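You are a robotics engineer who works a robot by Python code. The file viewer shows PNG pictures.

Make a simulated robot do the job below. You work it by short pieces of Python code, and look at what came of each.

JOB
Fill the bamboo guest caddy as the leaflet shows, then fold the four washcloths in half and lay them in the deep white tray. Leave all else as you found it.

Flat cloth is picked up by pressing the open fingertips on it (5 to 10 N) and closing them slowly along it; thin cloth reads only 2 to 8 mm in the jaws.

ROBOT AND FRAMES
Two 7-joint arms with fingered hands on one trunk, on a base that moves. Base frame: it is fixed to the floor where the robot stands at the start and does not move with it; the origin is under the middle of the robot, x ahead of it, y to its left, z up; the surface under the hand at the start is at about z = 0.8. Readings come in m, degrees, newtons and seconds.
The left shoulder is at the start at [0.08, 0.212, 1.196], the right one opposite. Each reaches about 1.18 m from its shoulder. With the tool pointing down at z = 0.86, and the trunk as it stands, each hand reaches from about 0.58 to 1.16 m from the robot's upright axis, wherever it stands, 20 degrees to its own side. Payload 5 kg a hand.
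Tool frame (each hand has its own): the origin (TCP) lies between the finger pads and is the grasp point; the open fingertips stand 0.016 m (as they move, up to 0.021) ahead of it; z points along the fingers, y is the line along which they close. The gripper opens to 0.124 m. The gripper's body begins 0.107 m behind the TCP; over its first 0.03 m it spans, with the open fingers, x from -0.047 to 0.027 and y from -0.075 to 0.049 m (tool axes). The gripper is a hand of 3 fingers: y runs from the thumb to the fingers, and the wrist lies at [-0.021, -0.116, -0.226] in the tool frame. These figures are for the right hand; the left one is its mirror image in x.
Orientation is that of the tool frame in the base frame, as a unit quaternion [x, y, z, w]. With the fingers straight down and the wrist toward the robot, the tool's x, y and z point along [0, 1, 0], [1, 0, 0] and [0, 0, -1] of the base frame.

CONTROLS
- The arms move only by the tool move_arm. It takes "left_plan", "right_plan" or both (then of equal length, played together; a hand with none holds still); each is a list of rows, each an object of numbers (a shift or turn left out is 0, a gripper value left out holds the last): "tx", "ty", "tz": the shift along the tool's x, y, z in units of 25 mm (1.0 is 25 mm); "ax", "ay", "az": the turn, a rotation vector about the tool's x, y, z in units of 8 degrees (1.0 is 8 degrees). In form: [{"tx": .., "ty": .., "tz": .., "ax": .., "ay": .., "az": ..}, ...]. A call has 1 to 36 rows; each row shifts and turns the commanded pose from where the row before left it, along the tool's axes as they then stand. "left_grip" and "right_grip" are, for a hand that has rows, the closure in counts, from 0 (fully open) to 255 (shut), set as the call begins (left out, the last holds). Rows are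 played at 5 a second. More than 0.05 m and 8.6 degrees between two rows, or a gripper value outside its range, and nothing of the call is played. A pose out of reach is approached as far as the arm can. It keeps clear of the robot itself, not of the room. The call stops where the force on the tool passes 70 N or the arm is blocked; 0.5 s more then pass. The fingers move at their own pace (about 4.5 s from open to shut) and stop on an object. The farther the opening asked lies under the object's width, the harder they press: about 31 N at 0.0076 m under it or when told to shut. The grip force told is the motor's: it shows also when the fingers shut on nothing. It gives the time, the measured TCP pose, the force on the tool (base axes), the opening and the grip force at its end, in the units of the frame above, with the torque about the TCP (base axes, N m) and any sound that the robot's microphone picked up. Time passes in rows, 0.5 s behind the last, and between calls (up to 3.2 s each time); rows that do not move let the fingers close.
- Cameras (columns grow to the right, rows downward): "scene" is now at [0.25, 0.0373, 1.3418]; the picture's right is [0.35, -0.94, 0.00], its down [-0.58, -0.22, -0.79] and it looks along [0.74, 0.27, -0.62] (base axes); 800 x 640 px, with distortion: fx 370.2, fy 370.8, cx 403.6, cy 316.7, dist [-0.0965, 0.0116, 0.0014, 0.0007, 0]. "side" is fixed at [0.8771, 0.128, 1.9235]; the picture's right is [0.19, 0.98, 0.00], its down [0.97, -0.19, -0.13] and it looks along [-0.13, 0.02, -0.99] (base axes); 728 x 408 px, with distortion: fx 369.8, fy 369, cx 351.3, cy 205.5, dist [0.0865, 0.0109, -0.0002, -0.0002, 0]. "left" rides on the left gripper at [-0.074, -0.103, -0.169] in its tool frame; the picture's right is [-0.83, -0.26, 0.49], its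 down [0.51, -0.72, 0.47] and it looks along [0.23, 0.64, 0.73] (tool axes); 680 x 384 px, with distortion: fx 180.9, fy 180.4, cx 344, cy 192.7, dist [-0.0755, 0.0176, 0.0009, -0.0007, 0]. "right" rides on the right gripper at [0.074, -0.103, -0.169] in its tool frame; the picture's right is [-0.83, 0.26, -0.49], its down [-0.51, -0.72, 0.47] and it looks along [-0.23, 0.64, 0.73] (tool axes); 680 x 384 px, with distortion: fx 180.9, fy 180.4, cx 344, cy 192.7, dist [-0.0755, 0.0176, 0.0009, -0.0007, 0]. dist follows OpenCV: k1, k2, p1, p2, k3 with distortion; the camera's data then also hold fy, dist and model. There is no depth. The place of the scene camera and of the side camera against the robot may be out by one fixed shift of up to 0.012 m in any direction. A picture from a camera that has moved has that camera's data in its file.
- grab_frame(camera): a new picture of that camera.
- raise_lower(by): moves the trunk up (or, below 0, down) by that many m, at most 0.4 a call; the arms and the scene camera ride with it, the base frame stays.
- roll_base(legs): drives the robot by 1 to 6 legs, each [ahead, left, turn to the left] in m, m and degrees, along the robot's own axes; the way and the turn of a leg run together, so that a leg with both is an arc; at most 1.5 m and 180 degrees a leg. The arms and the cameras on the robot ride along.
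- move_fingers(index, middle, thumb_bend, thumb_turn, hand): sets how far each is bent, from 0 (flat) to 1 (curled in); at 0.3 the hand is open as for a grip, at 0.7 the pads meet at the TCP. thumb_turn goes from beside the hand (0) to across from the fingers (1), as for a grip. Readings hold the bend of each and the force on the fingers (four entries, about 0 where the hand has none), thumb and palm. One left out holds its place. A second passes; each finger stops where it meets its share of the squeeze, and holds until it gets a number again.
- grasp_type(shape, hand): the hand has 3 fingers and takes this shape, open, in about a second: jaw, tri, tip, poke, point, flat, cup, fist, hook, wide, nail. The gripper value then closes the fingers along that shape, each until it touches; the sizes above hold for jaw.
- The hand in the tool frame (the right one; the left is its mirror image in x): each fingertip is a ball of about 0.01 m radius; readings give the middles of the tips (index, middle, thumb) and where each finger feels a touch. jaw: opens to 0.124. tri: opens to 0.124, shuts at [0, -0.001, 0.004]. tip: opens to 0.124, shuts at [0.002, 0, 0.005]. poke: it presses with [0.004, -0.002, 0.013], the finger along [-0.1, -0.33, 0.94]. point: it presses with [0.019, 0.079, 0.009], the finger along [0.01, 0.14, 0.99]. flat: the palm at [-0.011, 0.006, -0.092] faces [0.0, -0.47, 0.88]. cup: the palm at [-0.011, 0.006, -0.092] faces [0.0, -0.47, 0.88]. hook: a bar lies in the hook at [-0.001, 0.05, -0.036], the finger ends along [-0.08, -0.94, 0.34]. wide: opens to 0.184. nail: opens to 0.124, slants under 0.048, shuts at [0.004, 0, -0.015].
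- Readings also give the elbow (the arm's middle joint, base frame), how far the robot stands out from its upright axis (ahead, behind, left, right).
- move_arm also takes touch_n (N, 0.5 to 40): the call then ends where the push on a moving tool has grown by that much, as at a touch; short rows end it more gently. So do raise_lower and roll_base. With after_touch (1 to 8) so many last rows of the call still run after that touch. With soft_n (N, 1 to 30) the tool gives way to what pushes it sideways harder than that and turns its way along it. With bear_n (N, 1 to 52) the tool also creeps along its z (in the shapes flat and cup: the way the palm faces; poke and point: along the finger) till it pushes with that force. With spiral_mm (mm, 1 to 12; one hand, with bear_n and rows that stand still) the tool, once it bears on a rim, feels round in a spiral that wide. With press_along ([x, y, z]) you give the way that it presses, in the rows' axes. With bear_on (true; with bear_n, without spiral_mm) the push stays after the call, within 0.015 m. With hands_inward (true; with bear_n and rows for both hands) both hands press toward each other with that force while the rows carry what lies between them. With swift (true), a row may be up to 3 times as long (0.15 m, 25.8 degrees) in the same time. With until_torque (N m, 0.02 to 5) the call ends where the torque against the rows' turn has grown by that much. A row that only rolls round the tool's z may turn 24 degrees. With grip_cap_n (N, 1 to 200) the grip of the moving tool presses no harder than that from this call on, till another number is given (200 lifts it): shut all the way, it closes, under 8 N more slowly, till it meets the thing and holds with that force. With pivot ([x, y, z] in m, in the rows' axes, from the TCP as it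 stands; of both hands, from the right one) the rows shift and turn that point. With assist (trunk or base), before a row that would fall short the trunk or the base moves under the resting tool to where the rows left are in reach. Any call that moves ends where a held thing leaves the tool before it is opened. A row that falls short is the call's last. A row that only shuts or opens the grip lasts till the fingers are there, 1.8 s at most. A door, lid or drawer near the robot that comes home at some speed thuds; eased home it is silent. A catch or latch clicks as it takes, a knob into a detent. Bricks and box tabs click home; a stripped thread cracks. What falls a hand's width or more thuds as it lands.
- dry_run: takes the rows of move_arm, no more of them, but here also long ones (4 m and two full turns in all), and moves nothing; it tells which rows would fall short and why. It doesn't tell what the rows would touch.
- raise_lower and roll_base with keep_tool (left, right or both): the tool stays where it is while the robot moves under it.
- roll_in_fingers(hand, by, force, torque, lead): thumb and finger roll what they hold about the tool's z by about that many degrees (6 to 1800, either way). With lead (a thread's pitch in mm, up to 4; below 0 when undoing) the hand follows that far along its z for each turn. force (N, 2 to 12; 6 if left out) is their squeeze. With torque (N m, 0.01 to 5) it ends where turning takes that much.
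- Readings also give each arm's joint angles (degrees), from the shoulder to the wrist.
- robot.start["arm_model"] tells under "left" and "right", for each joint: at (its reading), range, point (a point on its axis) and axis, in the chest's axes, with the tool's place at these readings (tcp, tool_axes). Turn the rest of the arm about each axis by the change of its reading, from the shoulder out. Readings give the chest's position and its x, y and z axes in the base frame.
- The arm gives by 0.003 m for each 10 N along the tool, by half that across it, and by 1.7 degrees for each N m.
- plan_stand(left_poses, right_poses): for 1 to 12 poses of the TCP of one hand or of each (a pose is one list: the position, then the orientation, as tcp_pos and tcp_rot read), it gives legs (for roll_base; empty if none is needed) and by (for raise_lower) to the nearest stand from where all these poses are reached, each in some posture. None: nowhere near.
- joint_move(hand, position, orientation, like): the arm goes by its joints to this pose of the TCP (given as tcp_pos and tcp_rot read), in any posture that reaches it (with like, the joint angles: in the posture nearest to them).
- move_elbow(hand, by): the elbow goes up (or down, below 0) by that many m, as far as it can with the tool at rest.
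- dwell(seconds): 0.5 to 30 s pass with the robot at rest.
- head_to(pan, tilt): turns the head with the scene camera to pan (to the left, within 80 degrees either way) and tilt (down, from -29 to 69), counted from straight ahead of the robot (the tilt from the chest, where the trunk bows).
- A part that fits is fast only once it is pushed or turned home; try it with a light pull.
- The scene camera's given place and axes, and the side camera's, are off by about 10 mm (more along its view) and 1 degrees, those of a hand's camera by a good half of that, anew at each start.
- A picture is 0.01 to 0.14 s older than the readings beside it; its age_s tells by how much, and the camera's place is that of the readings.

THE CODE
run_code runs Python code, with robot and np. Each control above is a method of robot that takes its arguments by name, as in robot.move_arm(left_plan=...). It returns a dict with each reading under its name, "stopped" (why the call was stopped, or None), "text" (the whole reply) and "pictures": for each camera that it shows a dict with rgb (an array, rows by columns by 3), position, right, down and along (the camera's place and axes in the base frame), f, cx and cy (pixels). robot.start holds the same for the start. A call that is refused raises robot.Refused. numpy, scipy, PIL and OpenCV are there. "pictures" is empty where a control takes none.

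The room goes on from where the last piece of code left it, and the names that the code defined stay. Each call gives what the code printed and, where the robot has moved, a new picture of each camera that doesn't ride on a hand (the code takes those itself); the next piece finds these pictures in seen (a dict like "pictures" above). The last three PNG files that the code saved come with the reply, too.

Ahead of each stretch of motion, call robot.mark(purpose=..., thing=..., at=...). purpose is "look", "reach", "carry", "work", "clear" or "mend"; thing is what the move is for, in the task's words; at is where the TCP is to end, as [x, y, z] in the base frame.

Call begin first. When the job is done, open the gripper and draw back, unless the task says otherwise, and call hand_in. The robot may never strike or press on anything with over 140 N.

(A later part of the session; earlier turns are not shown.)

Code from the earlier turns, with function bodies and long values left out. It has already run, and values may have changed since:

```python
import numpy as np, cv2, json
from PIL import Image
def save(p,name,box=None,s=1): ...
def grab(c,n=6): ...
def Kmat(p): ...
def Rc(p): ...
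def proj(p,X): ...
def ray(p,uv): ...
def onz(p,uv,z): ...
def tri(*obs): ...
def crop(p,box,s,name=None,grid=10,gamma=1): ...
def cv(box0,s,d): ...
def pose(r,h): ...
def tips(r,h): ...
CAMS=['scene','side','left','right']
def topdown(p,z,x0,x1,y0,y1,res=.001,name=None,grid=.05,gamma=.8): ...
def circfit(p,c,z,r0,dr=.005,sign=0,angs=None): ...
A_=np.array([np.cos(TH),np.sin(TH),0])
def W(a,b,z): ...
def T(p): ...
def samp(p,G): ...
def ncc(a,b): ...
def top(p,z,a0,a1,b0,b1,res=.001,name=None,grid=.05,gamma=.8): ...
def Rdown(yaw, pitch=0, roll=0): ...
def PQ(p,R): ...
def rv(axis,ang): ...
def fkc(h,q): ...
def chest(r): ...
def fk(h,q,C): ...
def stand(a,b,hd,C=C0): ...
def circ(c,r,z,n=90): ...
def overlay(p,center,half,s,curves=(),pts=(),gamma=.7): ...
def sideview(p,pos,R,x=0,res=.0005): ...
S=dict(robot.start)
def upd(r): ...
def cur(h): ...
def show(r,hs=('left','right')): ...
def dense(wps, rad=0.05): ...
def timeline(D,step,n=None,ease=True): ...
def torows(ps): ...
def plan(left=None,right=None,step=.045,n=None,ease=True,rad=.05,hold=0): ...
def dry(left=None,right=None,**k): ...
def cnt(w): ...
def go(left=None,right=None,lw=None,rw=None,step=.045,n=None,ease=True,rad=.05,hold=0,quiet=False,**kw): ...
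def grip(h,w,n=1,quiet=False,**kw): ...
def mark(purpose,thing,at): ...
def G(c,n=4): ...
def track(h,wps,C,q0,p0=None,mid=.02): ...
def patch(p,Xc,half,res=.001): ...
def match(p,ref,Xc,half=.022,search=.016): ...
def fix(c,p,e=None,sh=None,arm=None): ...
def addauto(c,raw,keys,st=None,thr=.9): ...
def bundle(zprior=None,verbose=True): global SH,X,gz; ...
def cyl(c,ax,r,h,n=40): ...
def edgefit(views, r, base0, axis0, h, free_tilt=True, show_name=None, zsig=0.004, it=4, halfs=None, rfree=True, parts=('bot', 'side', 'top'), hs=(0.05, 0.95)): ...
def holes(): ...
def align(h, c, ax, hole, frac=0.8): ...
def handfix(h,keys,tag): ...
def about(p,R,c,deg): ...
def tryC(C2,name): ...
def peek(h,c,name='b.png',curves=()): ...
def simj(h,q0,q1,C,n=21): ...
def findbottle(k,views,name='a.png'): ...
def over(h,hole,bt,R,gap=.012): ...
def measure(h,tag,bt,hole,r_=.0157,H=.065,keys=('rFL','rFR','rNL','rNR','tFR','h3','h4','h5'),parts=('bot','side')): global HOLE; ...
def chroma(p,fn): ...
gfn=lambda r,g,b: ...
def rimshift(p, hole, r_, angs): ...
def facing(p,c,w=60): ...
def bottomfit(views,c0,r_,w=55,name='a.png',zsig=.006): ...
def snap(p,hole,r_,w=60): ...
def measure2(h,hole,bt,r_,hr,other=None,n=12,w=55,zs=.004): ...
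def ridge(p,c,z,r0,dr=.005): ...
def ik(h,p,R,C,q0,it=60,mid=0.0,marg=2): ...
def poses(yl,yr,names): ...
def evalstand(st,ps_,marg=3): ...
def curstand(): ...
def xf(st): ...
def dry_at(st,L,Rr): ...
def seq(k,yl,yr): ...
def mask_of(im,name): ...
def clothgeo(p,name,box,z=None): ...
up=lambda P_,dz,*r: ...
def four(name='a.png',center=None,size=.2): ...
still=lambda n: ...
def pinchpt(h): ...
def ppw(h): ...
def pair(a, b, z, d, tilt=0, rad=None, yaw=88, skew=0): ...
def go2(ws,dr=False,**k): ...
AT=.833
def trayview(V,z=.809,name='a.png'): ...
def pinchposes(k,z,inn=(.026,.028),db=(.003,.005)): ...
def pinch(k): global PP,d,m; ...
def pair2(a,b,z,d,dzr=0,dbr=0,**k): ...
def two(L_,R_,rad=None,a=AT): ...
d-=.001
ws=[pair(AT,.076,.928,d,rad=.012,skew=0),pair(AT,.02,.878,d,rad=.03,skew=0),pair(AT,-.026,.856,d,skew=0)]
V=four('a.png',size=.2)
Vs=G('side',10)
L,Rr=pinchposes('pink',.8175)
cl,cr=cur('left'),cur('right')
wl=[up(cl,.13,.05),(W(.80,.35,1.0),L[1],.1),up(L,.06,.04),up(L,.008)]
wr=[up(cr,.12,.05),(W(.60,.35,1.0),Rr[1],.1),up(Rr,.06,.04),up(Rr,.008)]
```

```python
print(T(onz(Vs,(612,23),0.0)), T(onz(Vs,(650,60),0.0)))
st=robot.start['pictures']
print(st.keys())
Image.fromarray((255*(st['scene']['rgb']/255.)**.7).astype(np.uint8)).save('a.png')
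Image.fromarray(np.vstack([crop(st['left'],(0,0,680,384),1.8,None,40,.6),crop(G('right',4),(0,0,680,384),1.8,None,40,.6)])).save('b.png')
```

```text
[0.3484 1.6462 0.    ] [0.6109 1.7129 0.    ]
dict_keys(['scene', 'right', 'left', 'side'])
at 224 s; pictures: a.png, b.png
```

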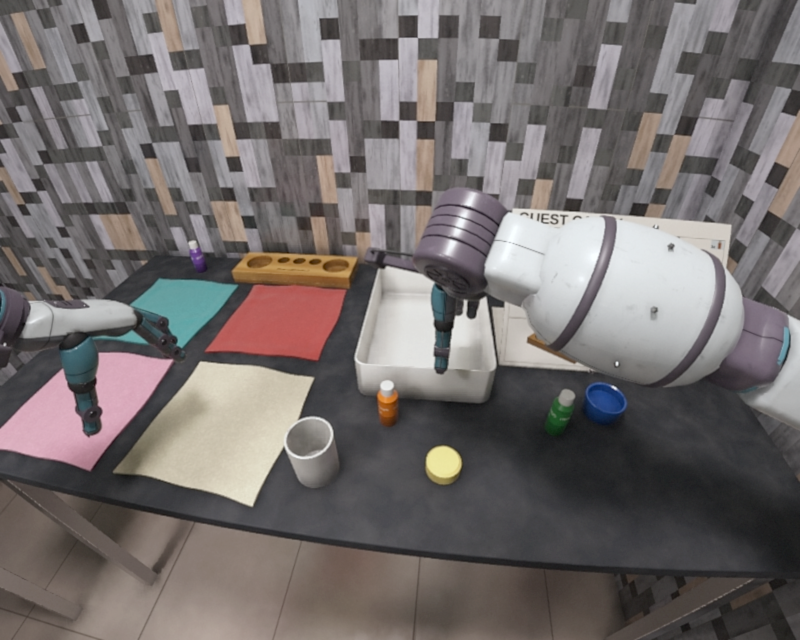

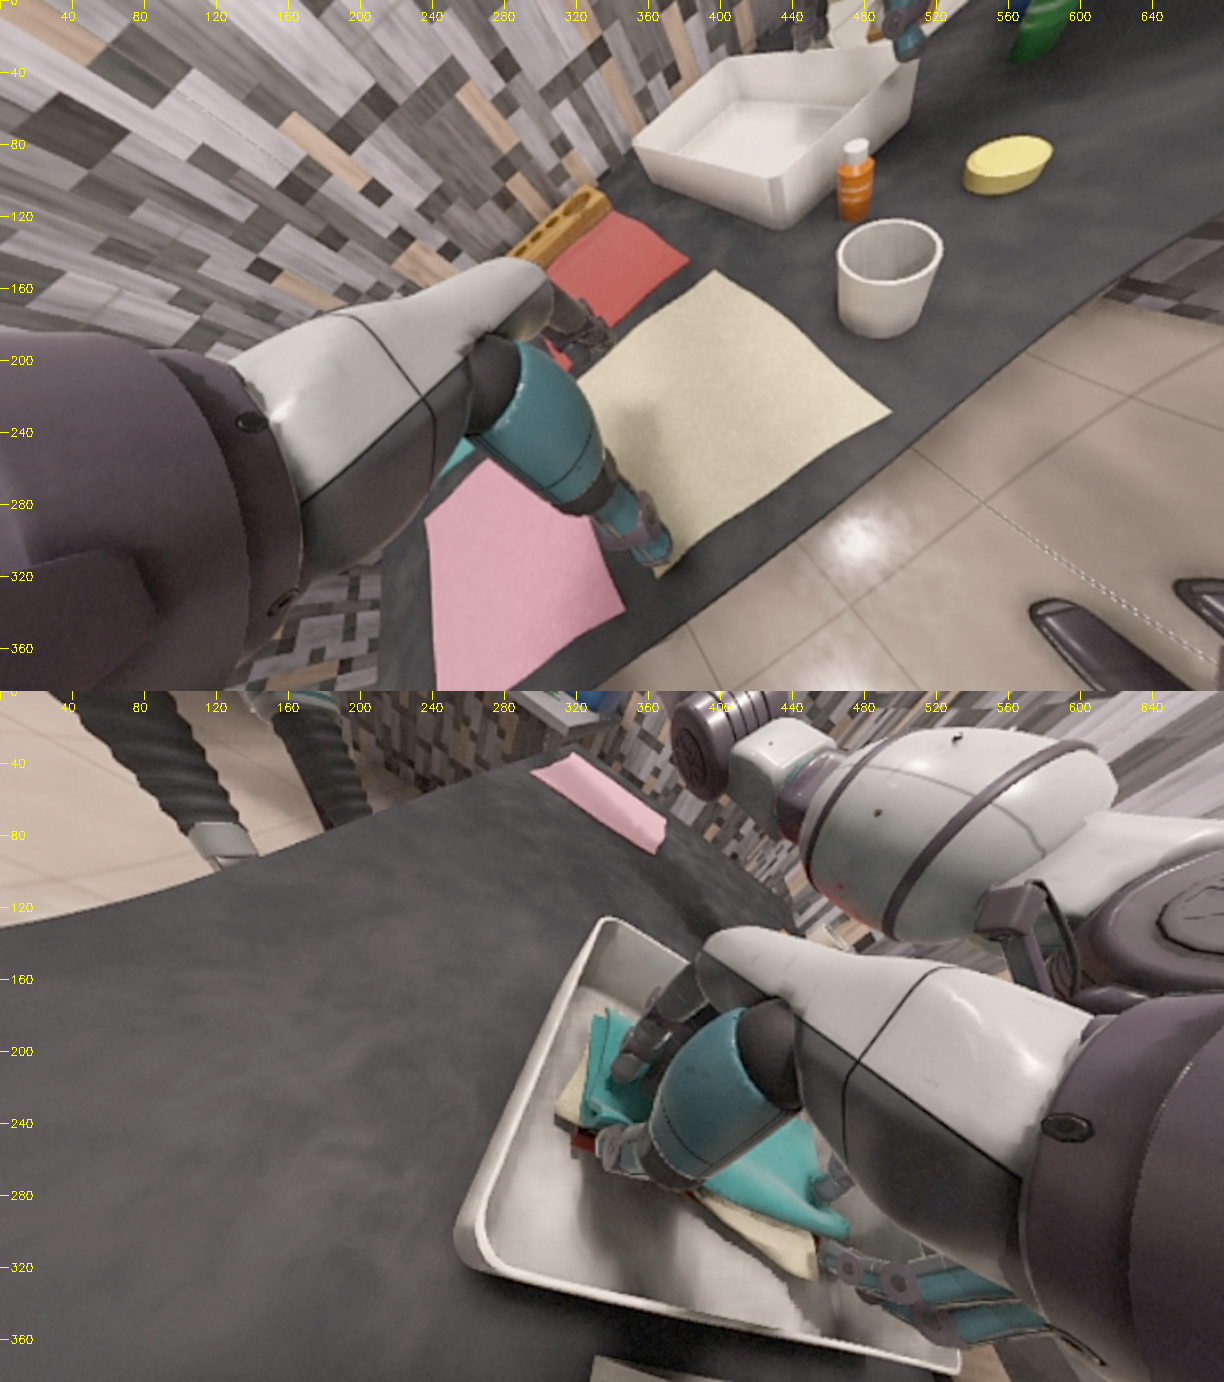

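```python
mark('reach','pink washcloth',L[0])
wl=[up(cl,.13,.05),(W(.78,.38,1.0),L[1],.1),up(L,.12)]
wr=[up(cr,.12,.05),(W(.58,.38,1.0),Rr[1],.1),up(Rr,.12)]
r=go(left=wl,right=wr,lw=.05,rw=.05)
V={c:G(c,6) for c in CAMS}
Image.fromarray(np.vstack([crop(V['left'],(0,0,680,384),1.8,None,40,.6),crop(V['right'],(0,0,680,384),1.8,None,40,.6)])).save('a.png')
Image.fromarray(np.hstack([top(V[c],.822,.66,1.0,-.13,.12,.0005,grid=.05,gamma=.8) for c in('side','scene')])).save('b.png')
```

```text
t 229.3 stopped: None
left T [0.6896 0.637  0.9374] yaw -89.9 z [-0.001 -0.024 -1.   ] F [ 0.1 -0.1  0. ] w 0.0479 g 0.1 ff [0.0, 0.0, 0.1, 0.0, 0.0, 0.0] q [ 64 113 -54 125 138 -46 -75] elb [0.38 0.99 1.34]
right T [0.4883 0.6369 0.9412] yaw 88.4 z [-0.     0.028 -1.   ] F [ 0.2 -0.  -0.4] w 0.049 g 0.1 ff [0.0, 0.1, 0.0, 0.0, 0.0, 0.0] q [116  -9 -92 118  73 -54  21] elb [0.59 0.08 1.16]
  > left joints allow a turn about the tool's z of: [100.0, -70.0]
  > right joints allow a turn about the tool's z of: [30.0, -80.0]
at 229 s; pictures: scene, side, a.png, b.png
```

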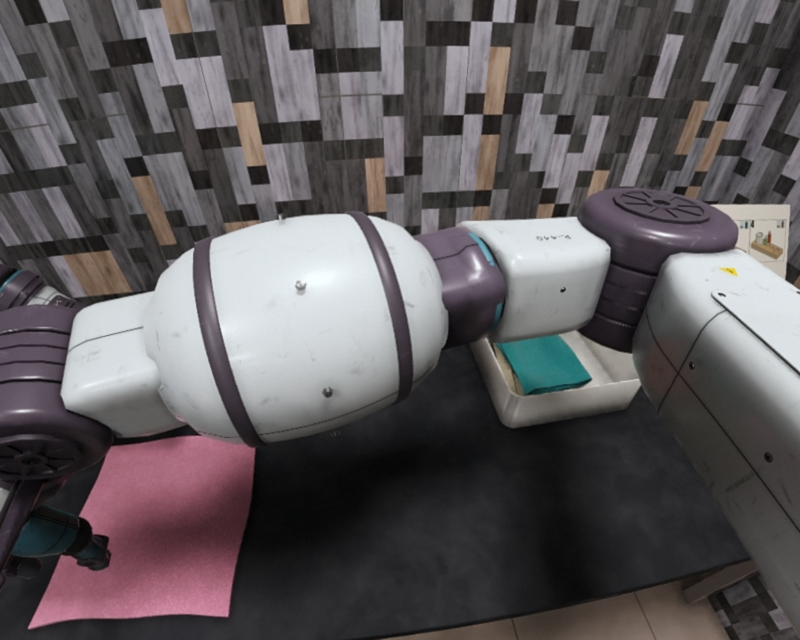

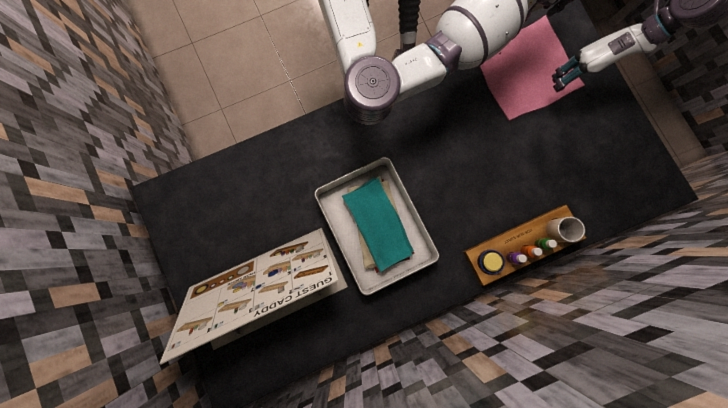

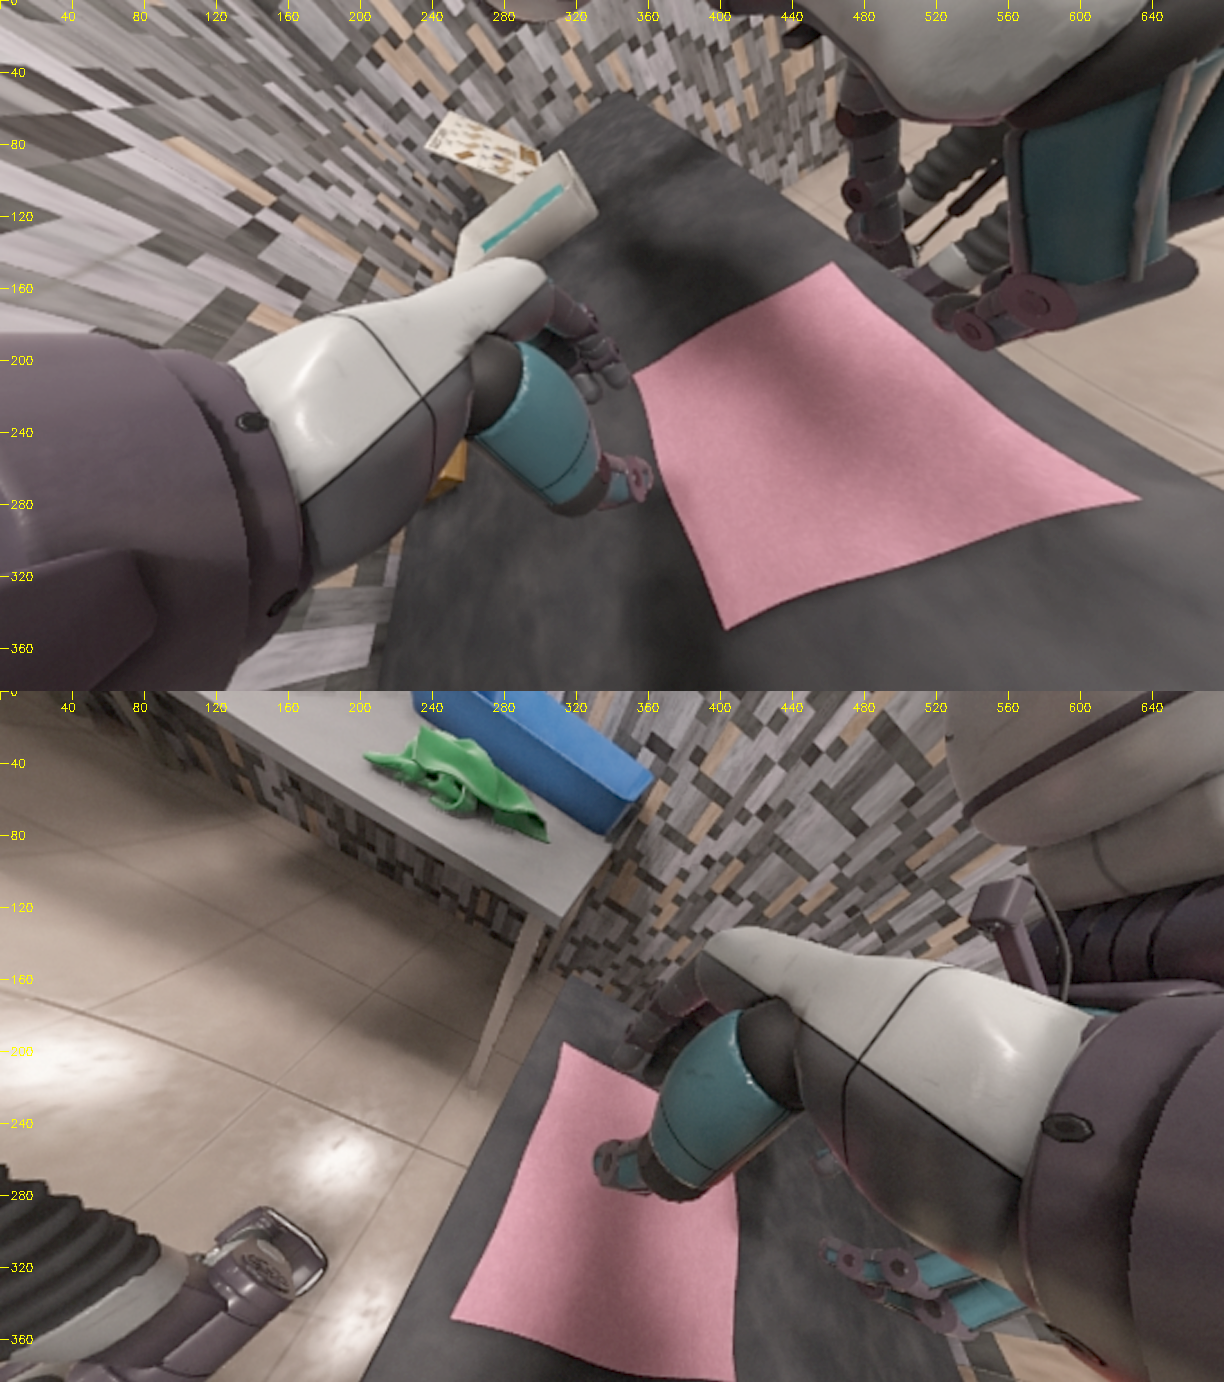

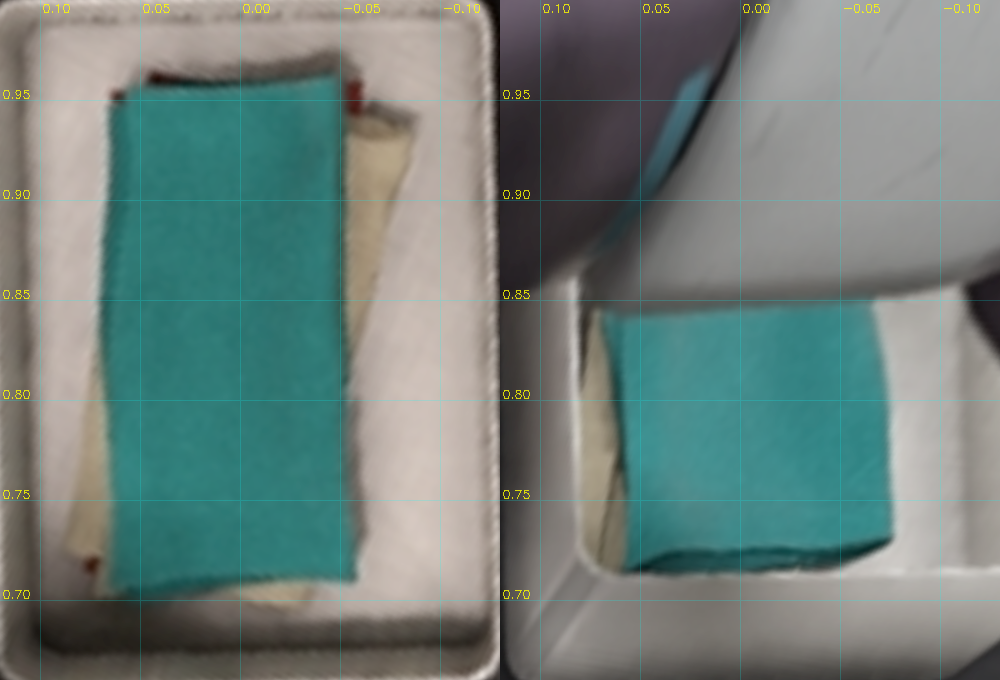

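```python
r=go(left=[up(L,.007)],right=[up(Rr,.007)],step=.03)
V=four('a.png',size=.2)
Image.fromarray(np.hstack([top(V[c],.803,.43,.75,.48,.78,.0008,grid=.05,gamma=.7) for c in V])).save('b.png')
print(T(tips(S,'left')[0]),T(tips(S,'left')[1]),T(tips(S,'left')[2]));print(T(tips(S,'right')[0]),T(tips(S,'right')[1]),T(tips(S,'right')[2]))
```

```text
t 230.9 stopped: None
left T [0.6865 0.6357 0.8212] yaw -89.3 z [-0.005 -0.026 -1.   ] F [-0.1  0.1 -0.1] w 0.0479 g 0.0 ff [0.0, 0.0, 0.1, 0.0, 0.0, 0.0] q [ 59 106 -61 122 132 -37 -78] elb [0.42 0.99 1.29]
right T [0.4901 0.6364 0.8299] yaw 88.3 z [ 0.005  0.023 -1.   ] F [ 0.5 -0.2 -0.2] w 0.049 g 0.0 ff [0.1, 0.0, 0.1, 0.0, 0.0, 0.1] q [ 92  -7 -93 115  58 -65  10] elb [0.53 0.08 0.97]
  > left joints allow a turn about the tool's z of: [150.0, -80.0]
  > right joints allow a turn about the tool's z of: [80.0, -90.0]
[0.6774 0.602  0.8167] [0.7029 0.6001 0.8174] [0.6868 0.6713 0.8163]
[0.4828 0.6712 0.8256] [0.5071 0.6706 0.8259] [0.4882 0.6019 0.8266]
at 231 s; pictures: scene, side, a.png, b.png
```

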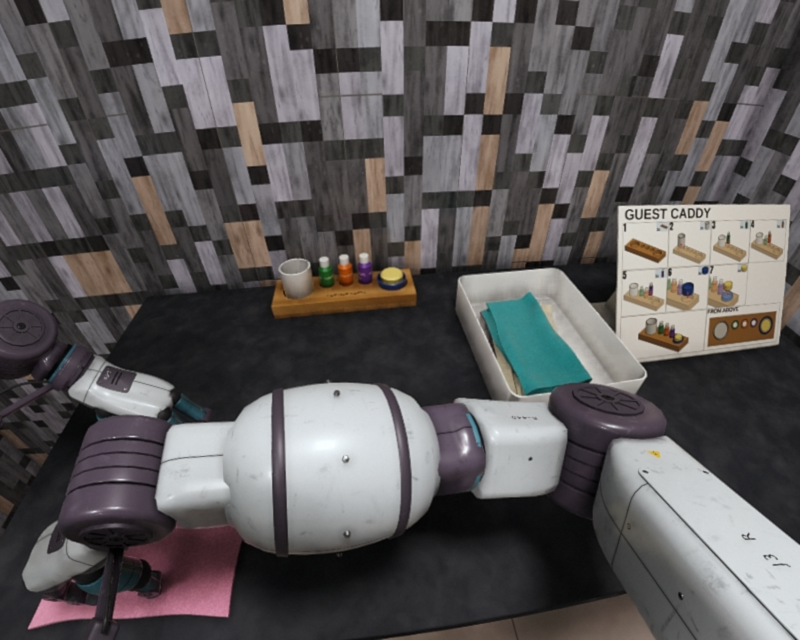

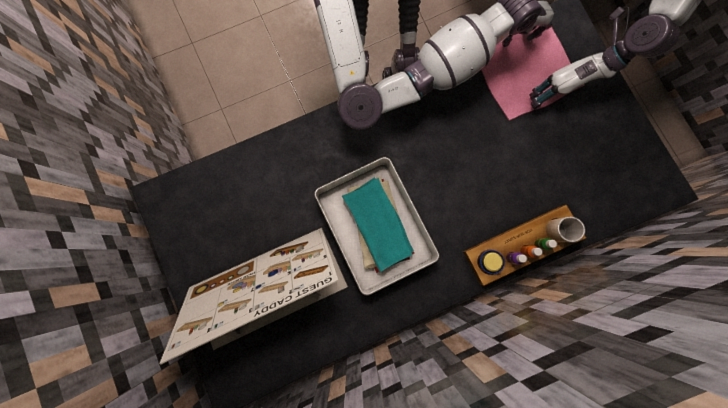

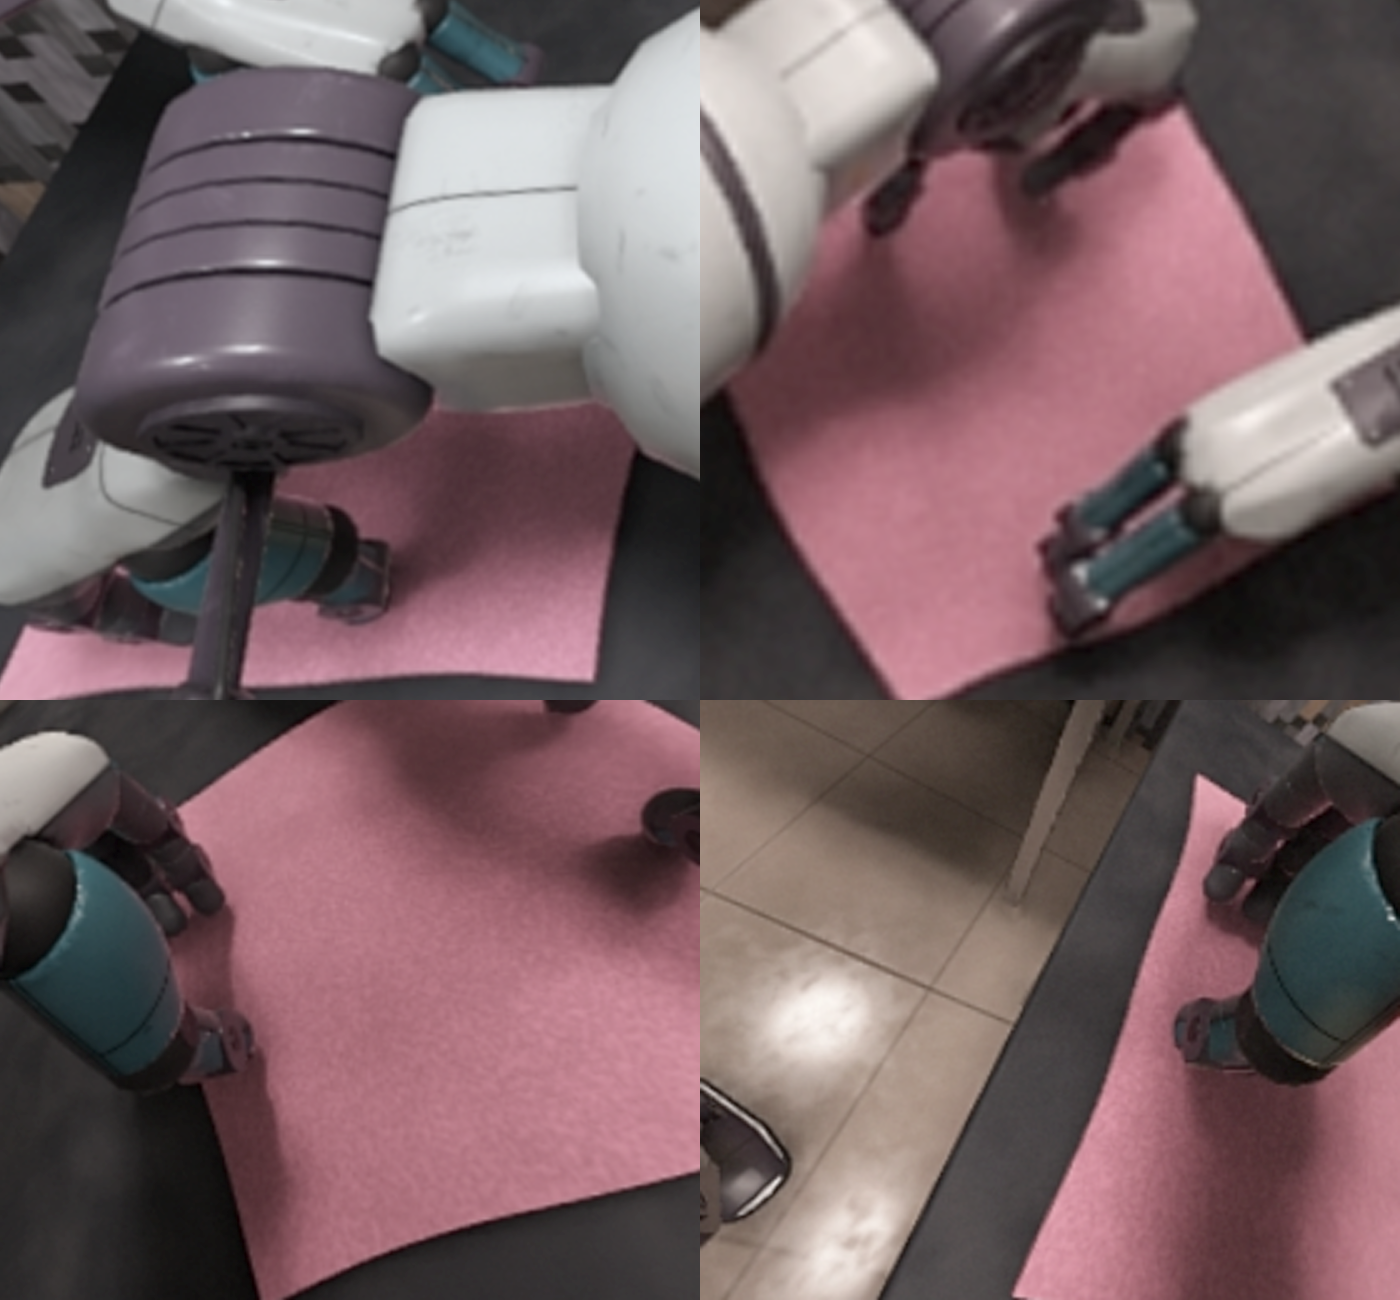

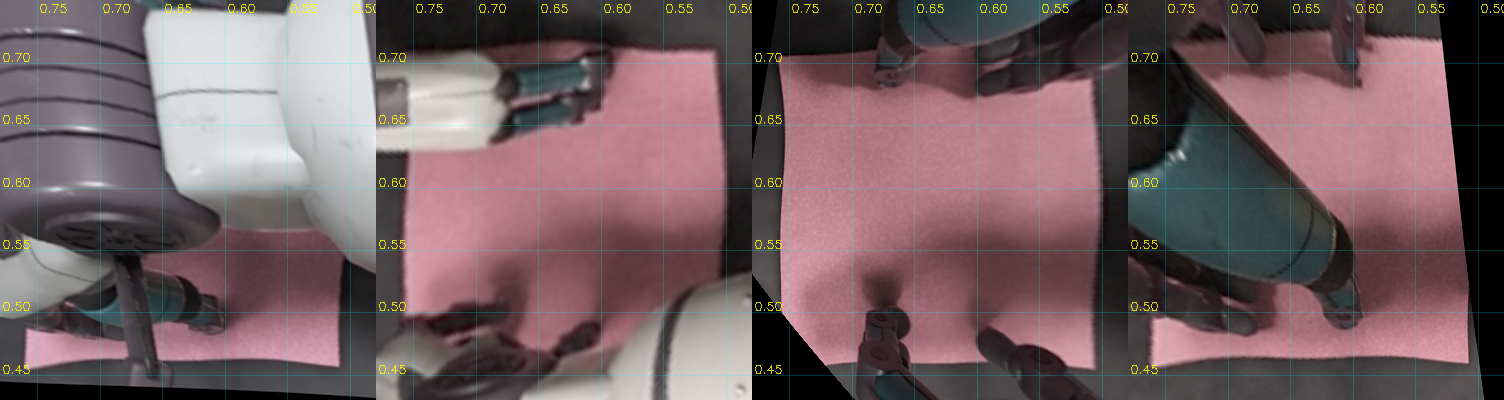

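```python
Vt={c:G(c,8) for c in('side','scene')}
Image.fromarray(np.hstack([top(Vt[c],.835,.66,1.0,-.13,.12,.0005,grid=.05,gamma=.8) for c in Vt])).save('c.png')
pinch('pink')
V=four('a.png',size=.2)
Image.fromarray(np.hstack([top(V[c],.803,.43,.75,.48,.78,.0008,grid=.05,gamma=.7) for c in V])).save('b.png')
print(T(ppw('left')),T(ppw('right')))
```

```text
t 232.4 stopped: None
left T [0.6861 0.6355 0.8159] yaw -89.5 z [-0.002 -0.018 -1.   ] F [0.3 0.1 7.3] w 0.0498 g 0.1 ff [0.0, 0.0, 0.1, 0.1, 0.1, 0.0] q [ 59 105 -61 122 131 -36 -78] elb [0.43 0.99 1.29]
right T [0.4895 0.6364 0.8209] yaw 88.3 z [ 0.007  0.023 -1.   ] F [ 1.2 -0.1  6.3] w 0.0504 g 0.1 ff [0.0, 0.0, 0.0, 0.1, 0.1, 0.1] q [ 92  -7 -93 115  58 -64   9] elb [0.53 0.08 0.97]
  > left joints allow a turn about the tool's z of: [150.0, -90.0]
  > right joints allow a turn about the tool's z of: [80.0, -90.0]
t 236.9 stopped: None
left T [0.6856 0.6356 0.8148] yaw -89.5 z [-0.002 -0.02  -1.   ] F [-2.1  1.2  7.4] w 0.0003 g 24.7 ff [0.1, 0.0, 0.0, 0.0, 0.0, 0.0] q [ 59 105 -62 122 132 -36 -78] elb [0.43 0.99 1.29]
right T [0.49   0.6376 0.8229] yaw 88.4 z [ 0.008  0.025 -1.   ] F [2.6 1.8 7.3] w 0.0 g 24.7 ff [0.0, 0.0, 0.1, 0.1, 0.1, 0.0] q [ 92  -7 -93 115  58 -64   9] elb [0.53 0.08 0.97]
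  > left joints allow a turn about the tool's z of: [150.0, -90.0]
  > right joints allow a turn about the tool's z of: [80.0, -90.0]
{'left': array([ 0.    , -0.0124,  0.004 ]), 'right': array([ 0.    , -0.0063,  0.004 ])} [0.5872 0.6389 0.8136] 0.09875531009198892
[0.6855 0.6479 0.8136] [0.4888 0.6299 0.8137]
at 237 s; pictures: scene, side, c.png, a.png, b.png
```

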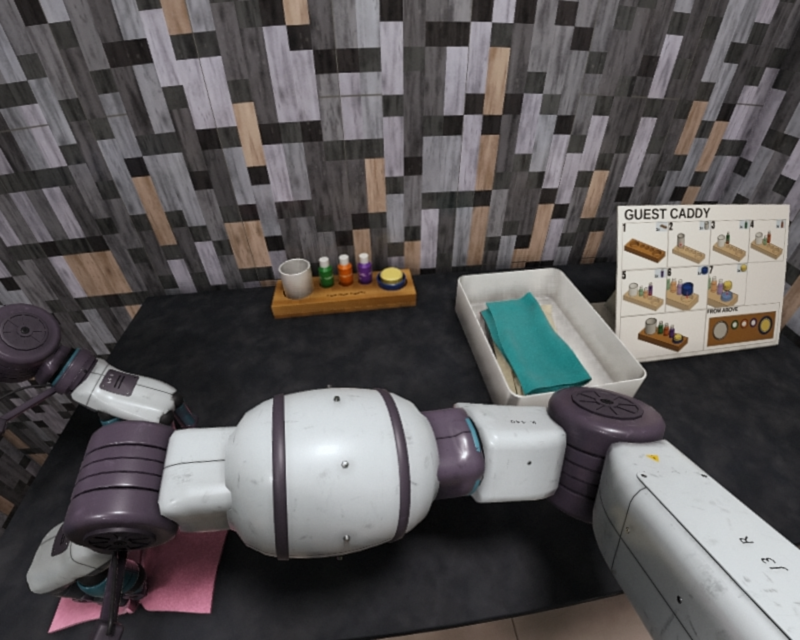

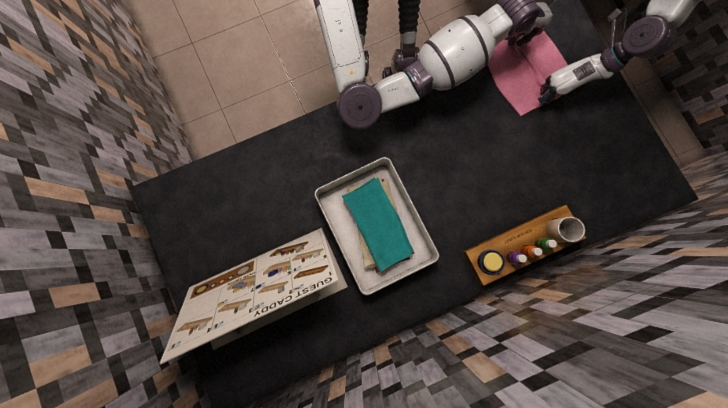

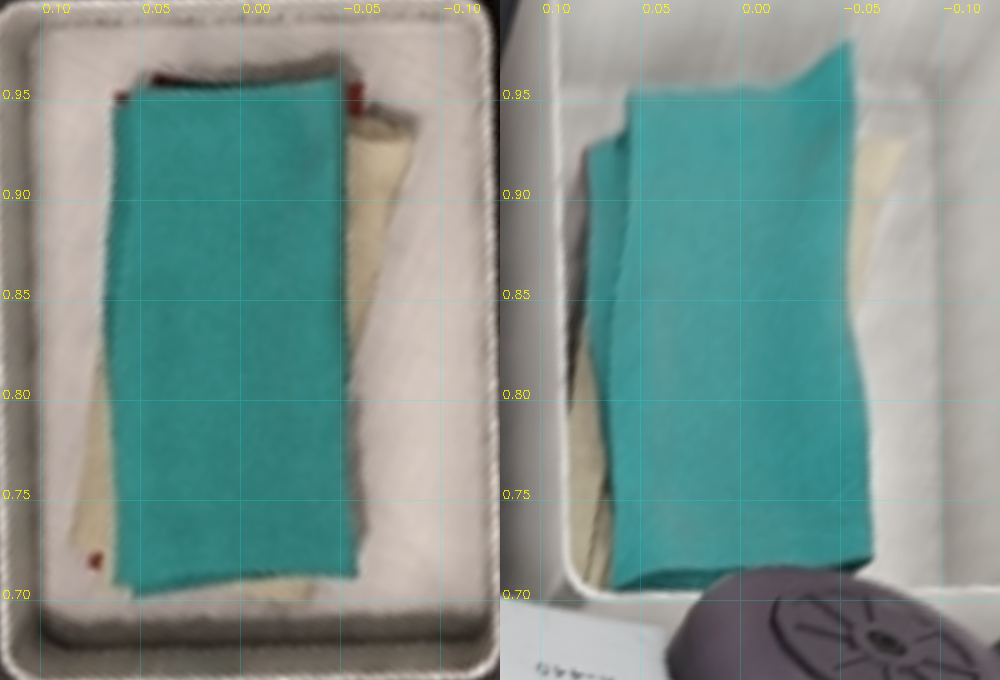

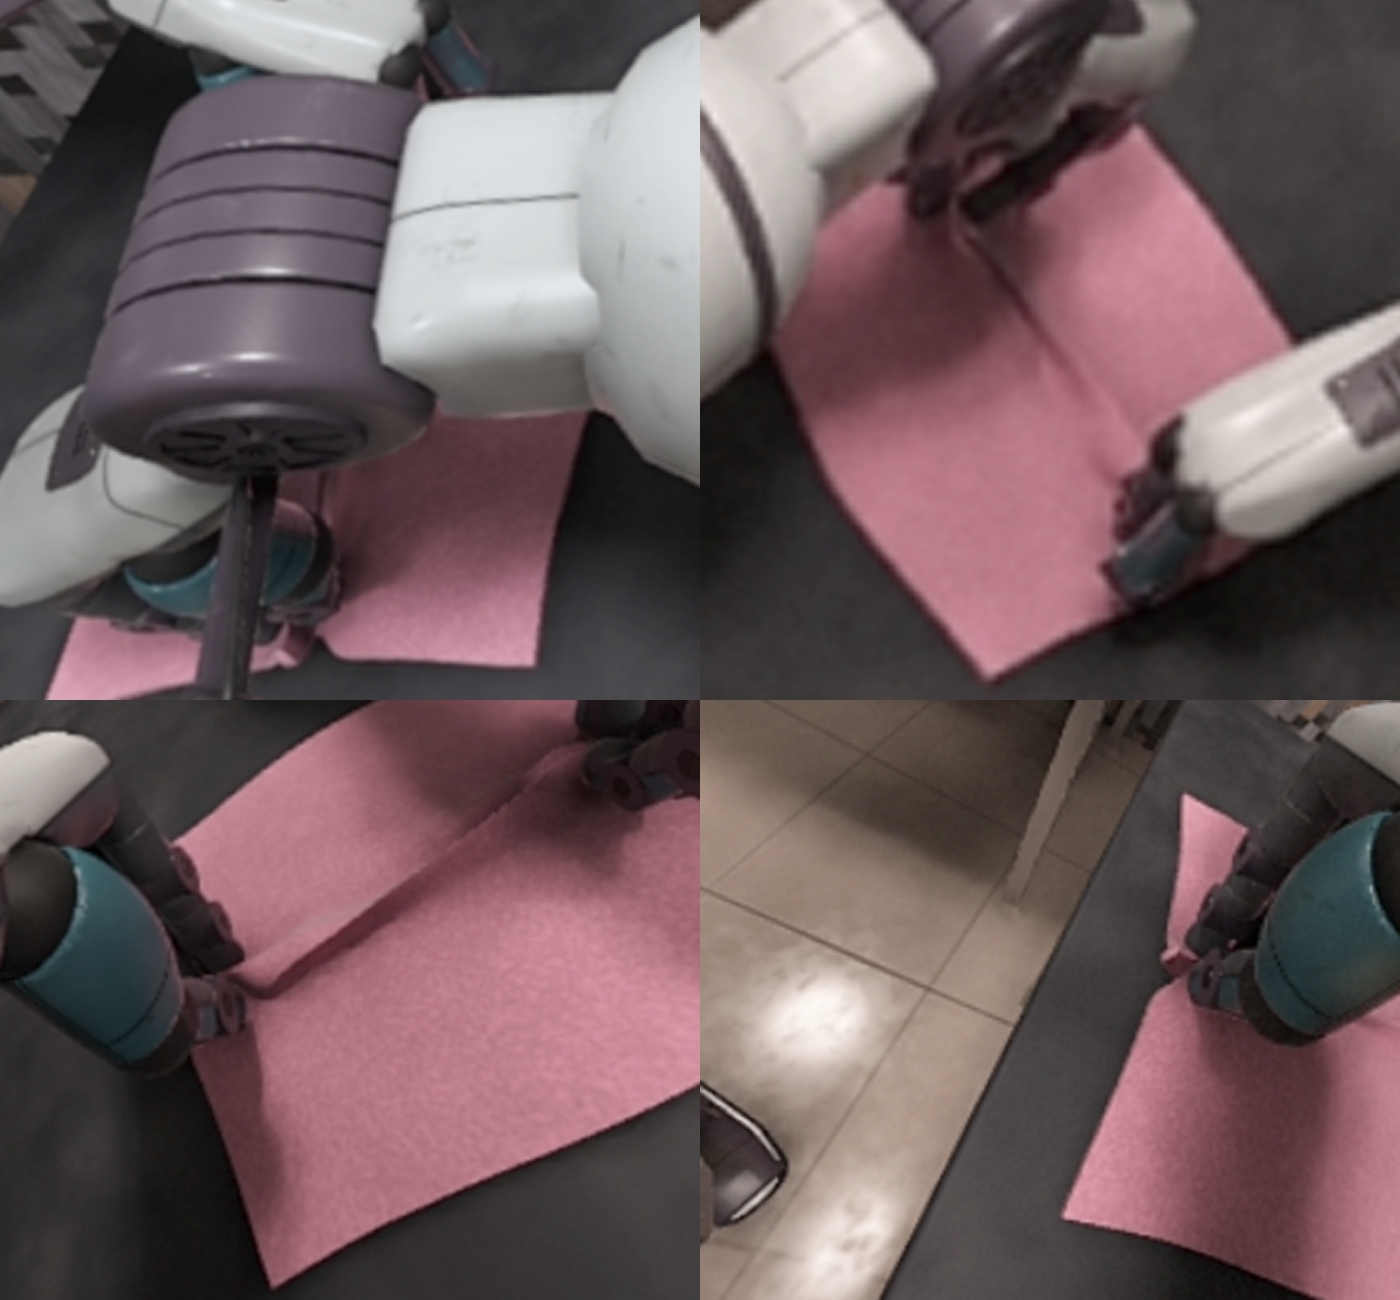

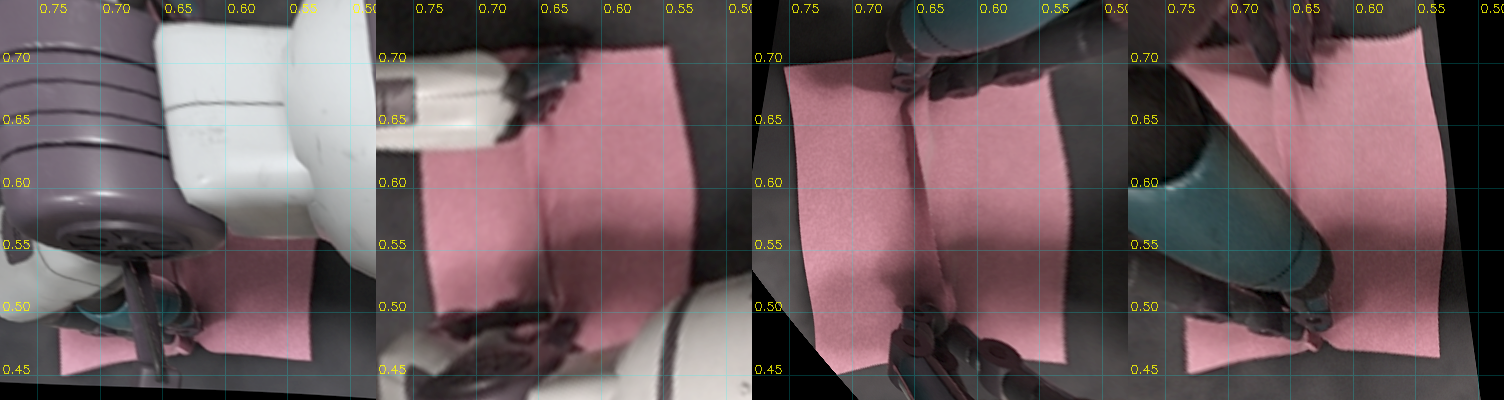

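```python
V={c:G(c,12) for c in CAMS}
a=np.hstack([crop(V['right'],(305,200,375,270),10,None,0,.6),crop(V['left'],(320,205,390,275),10,None,0,.6)])
b=np.hstack([crop(V['scene'],(95,570,165,640),10,None,0,.6),crop(V['left'],(455,120,525,190),10,None,0,.6)])
Image.fromarray(np.vstack([a,b])).save('a.png')
for h in('left','right'):
    print(h,S[h+'_bend'],S[h+'_width'],S.get(h+'_touch'),[T(t) for t in tips(S,h)])
print(S['text'])
```

```text
left [0.71, 0.72, 0.61, 1.0] 0.0003 [[-0.0051, 0.0119, 0.0058], [0.0123, 0.0125, 0.0049], [-0.0002, -0.0168, 0.0037]] [array([0.6768, 0.6364, 0.8113]), array([0.7005, 0.6379, 0.812 ]), array([0.6842, 0.6588, 0.8117])]
right [0.71, 0.71, 0.67, 1.0] 0.0 [[0.0069, 0.023, 0.0052], [-0.0127, 0.0231, 0.0046], [-0.0014, -0.0255, 0.0047]] [array([0.482 , 0.6401, 0.8189]), array([0.505 , 0.6416, 0.819 ]), array([0.491 , 0.6219, 0.8192])]
time: 236.9
left_tcp_pos: [0.5074, 0.7853, 0.8148]
left_tcp_rot: [0.992, 0.129, 0.0, 0.01]
left_force: [-2.3, 0.7, 7.4]
left_mean force: [-1.68, 1.05, 6.37]
left_wrist_torque: [0.1, 0.02, -0.01]
left_width: 0.0003
left_grasp_force: 24.7
left_shape: jaw
left_bend: [0.71, 0.72, 0.61, 1.0]
left_finger forces: [0.1, 0.0, 0.0, 0.0, 0.0, 0.0]
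left_fingertips: [[-0.0088, -0.0009, 0.0035], [0.0149, -0.0022, 0.0027], [-0.0012, -0.0232, 0.0026]]
left_joint angles: [58.6, 105.3, -61.6, 122.3, 131.5, -36.2, -78.4]
left_elbow: [0.1701, 1.0641, 1.2891]
right_tcp_pos: [0.3173, 0.7389, 0.8229]
right_tcp_rot: [-0.111, 0.994, 0.013, 0.002]
right_force: [2.1, 2.4, 7.3]
right_mean force: [1.25, 1.85, 8.88]
right_wrist_torque: [0.04, 0.05, 0.07]
right_width: 0.0
right_grasp_force: 24.7
right_shape: jaw
right_bend: [0.71, 0.71, 0.67, 1.0]
right_finger forces: [0.0, 0.0, 0.1, 0.1, 0.1, 0.0]
right_fingertips: [[0.0081, 0.0021, 0.004], [-0.0149, 0.0043, 0.0041], [-0.0014, -0.0158, 0.0033]]
right_joint angles: [91.5, -6.9, -93.2, 114.7, 57.7, -64.0, 9.3]
right_elbow: [0.4922, 0.2079, 0.969]
left joints allow a turn about the tool's z of: [150.0, -90.0]
right joints allow a turn about the tool's z of: [80.0, -90.0]
trunk travel left (down, up): [-0.392, 0.171]
robot x, y, heading: [0.0201, 0.3982, -8.3]
stands out: [0.59, 0.27, 0.76, 0.29]
chest position: [0.0838, 0.387, 1.2072]
chest axes: [[0.8554, -0.1243, -0.5028], [0.144, 0.9896, 0.0004], [0.4975, -0.0728, 0.8644]]
head pan, tilt: [15.0, 40.0]
at 237 s; pictures: a.png
```

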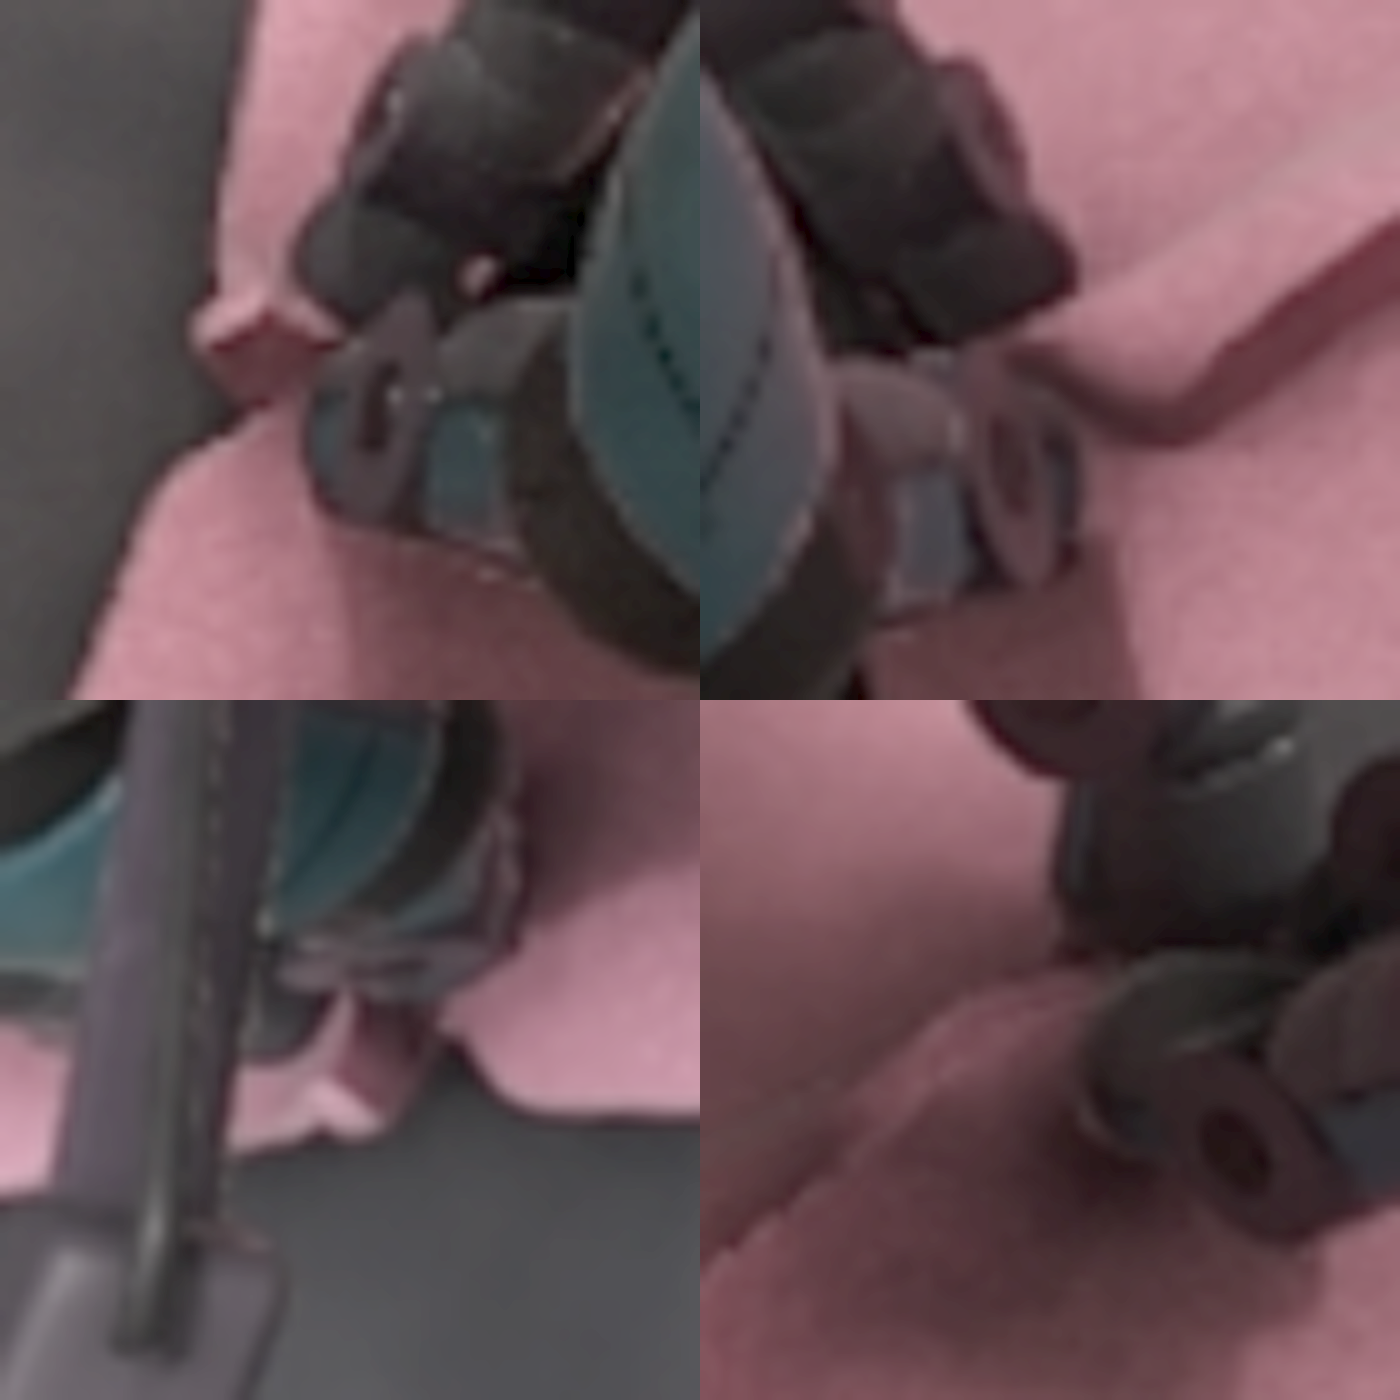

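```python
d-=.0015
mark('carry','pink washcloth',pair(AT,-.04,.86,d)['left'][0])
cl,cr=cur('left'),cur('right')
r=go(left=[(cl[0]+[0,0,.025]-A_*.001,cl[1])],right=[(cr[0]+[0,0,.025]+A_*.001,cr[1])],step=.008)
V={c:G(c,8) for c in CAMS}
a=np.hstack([crop(V['right'],(280,180,400,300),6,None,0,.6),crop(V['left'],(310,190,430,310),6,None,0,.6)])
b=np.hstack([crop(V['scene'],(70,520,190,640),6,None,0,.6),crop(V['left'],(420,100,540,220),6,None,0,.6)])
Image.fromarray(np.vstack([a,b])).save('a.png')
```

```text
t 238.3 stopped: None
left T [0.6852 0.6354 0.8376] yaw -89.4 z [-0.003 -0.024 -1.   ] F [-0.5  0.   0. ] w 0.0 g 24.9 ff [0.1, 0.0, 0.1, 0.1, 0.0, 0.0] q [ 60 107 -61 123 133 -38 -78] elb [0.42 0.99 1.3 ]
right T [0.4911 0.6368 0.8446] yaw 88.3 z [ 0.007  0.023 -1.   ] F [ 0.4 -0.2  0. ] w 0.0 g 24.7 ff [0.1, 0.0, 0.1, 0.1, 0.0, 0.1] q [ 93  -7 -91 116  59 -66  10] elb [0.53 0.08 0.98]
  > left joints allow a turn about the tool's z of: [150.0, -80.0]
  > right joints allow a turn about the tool's z of: [80.0, -90.0]
at 238 s; pictures: scene, side, a.png
```

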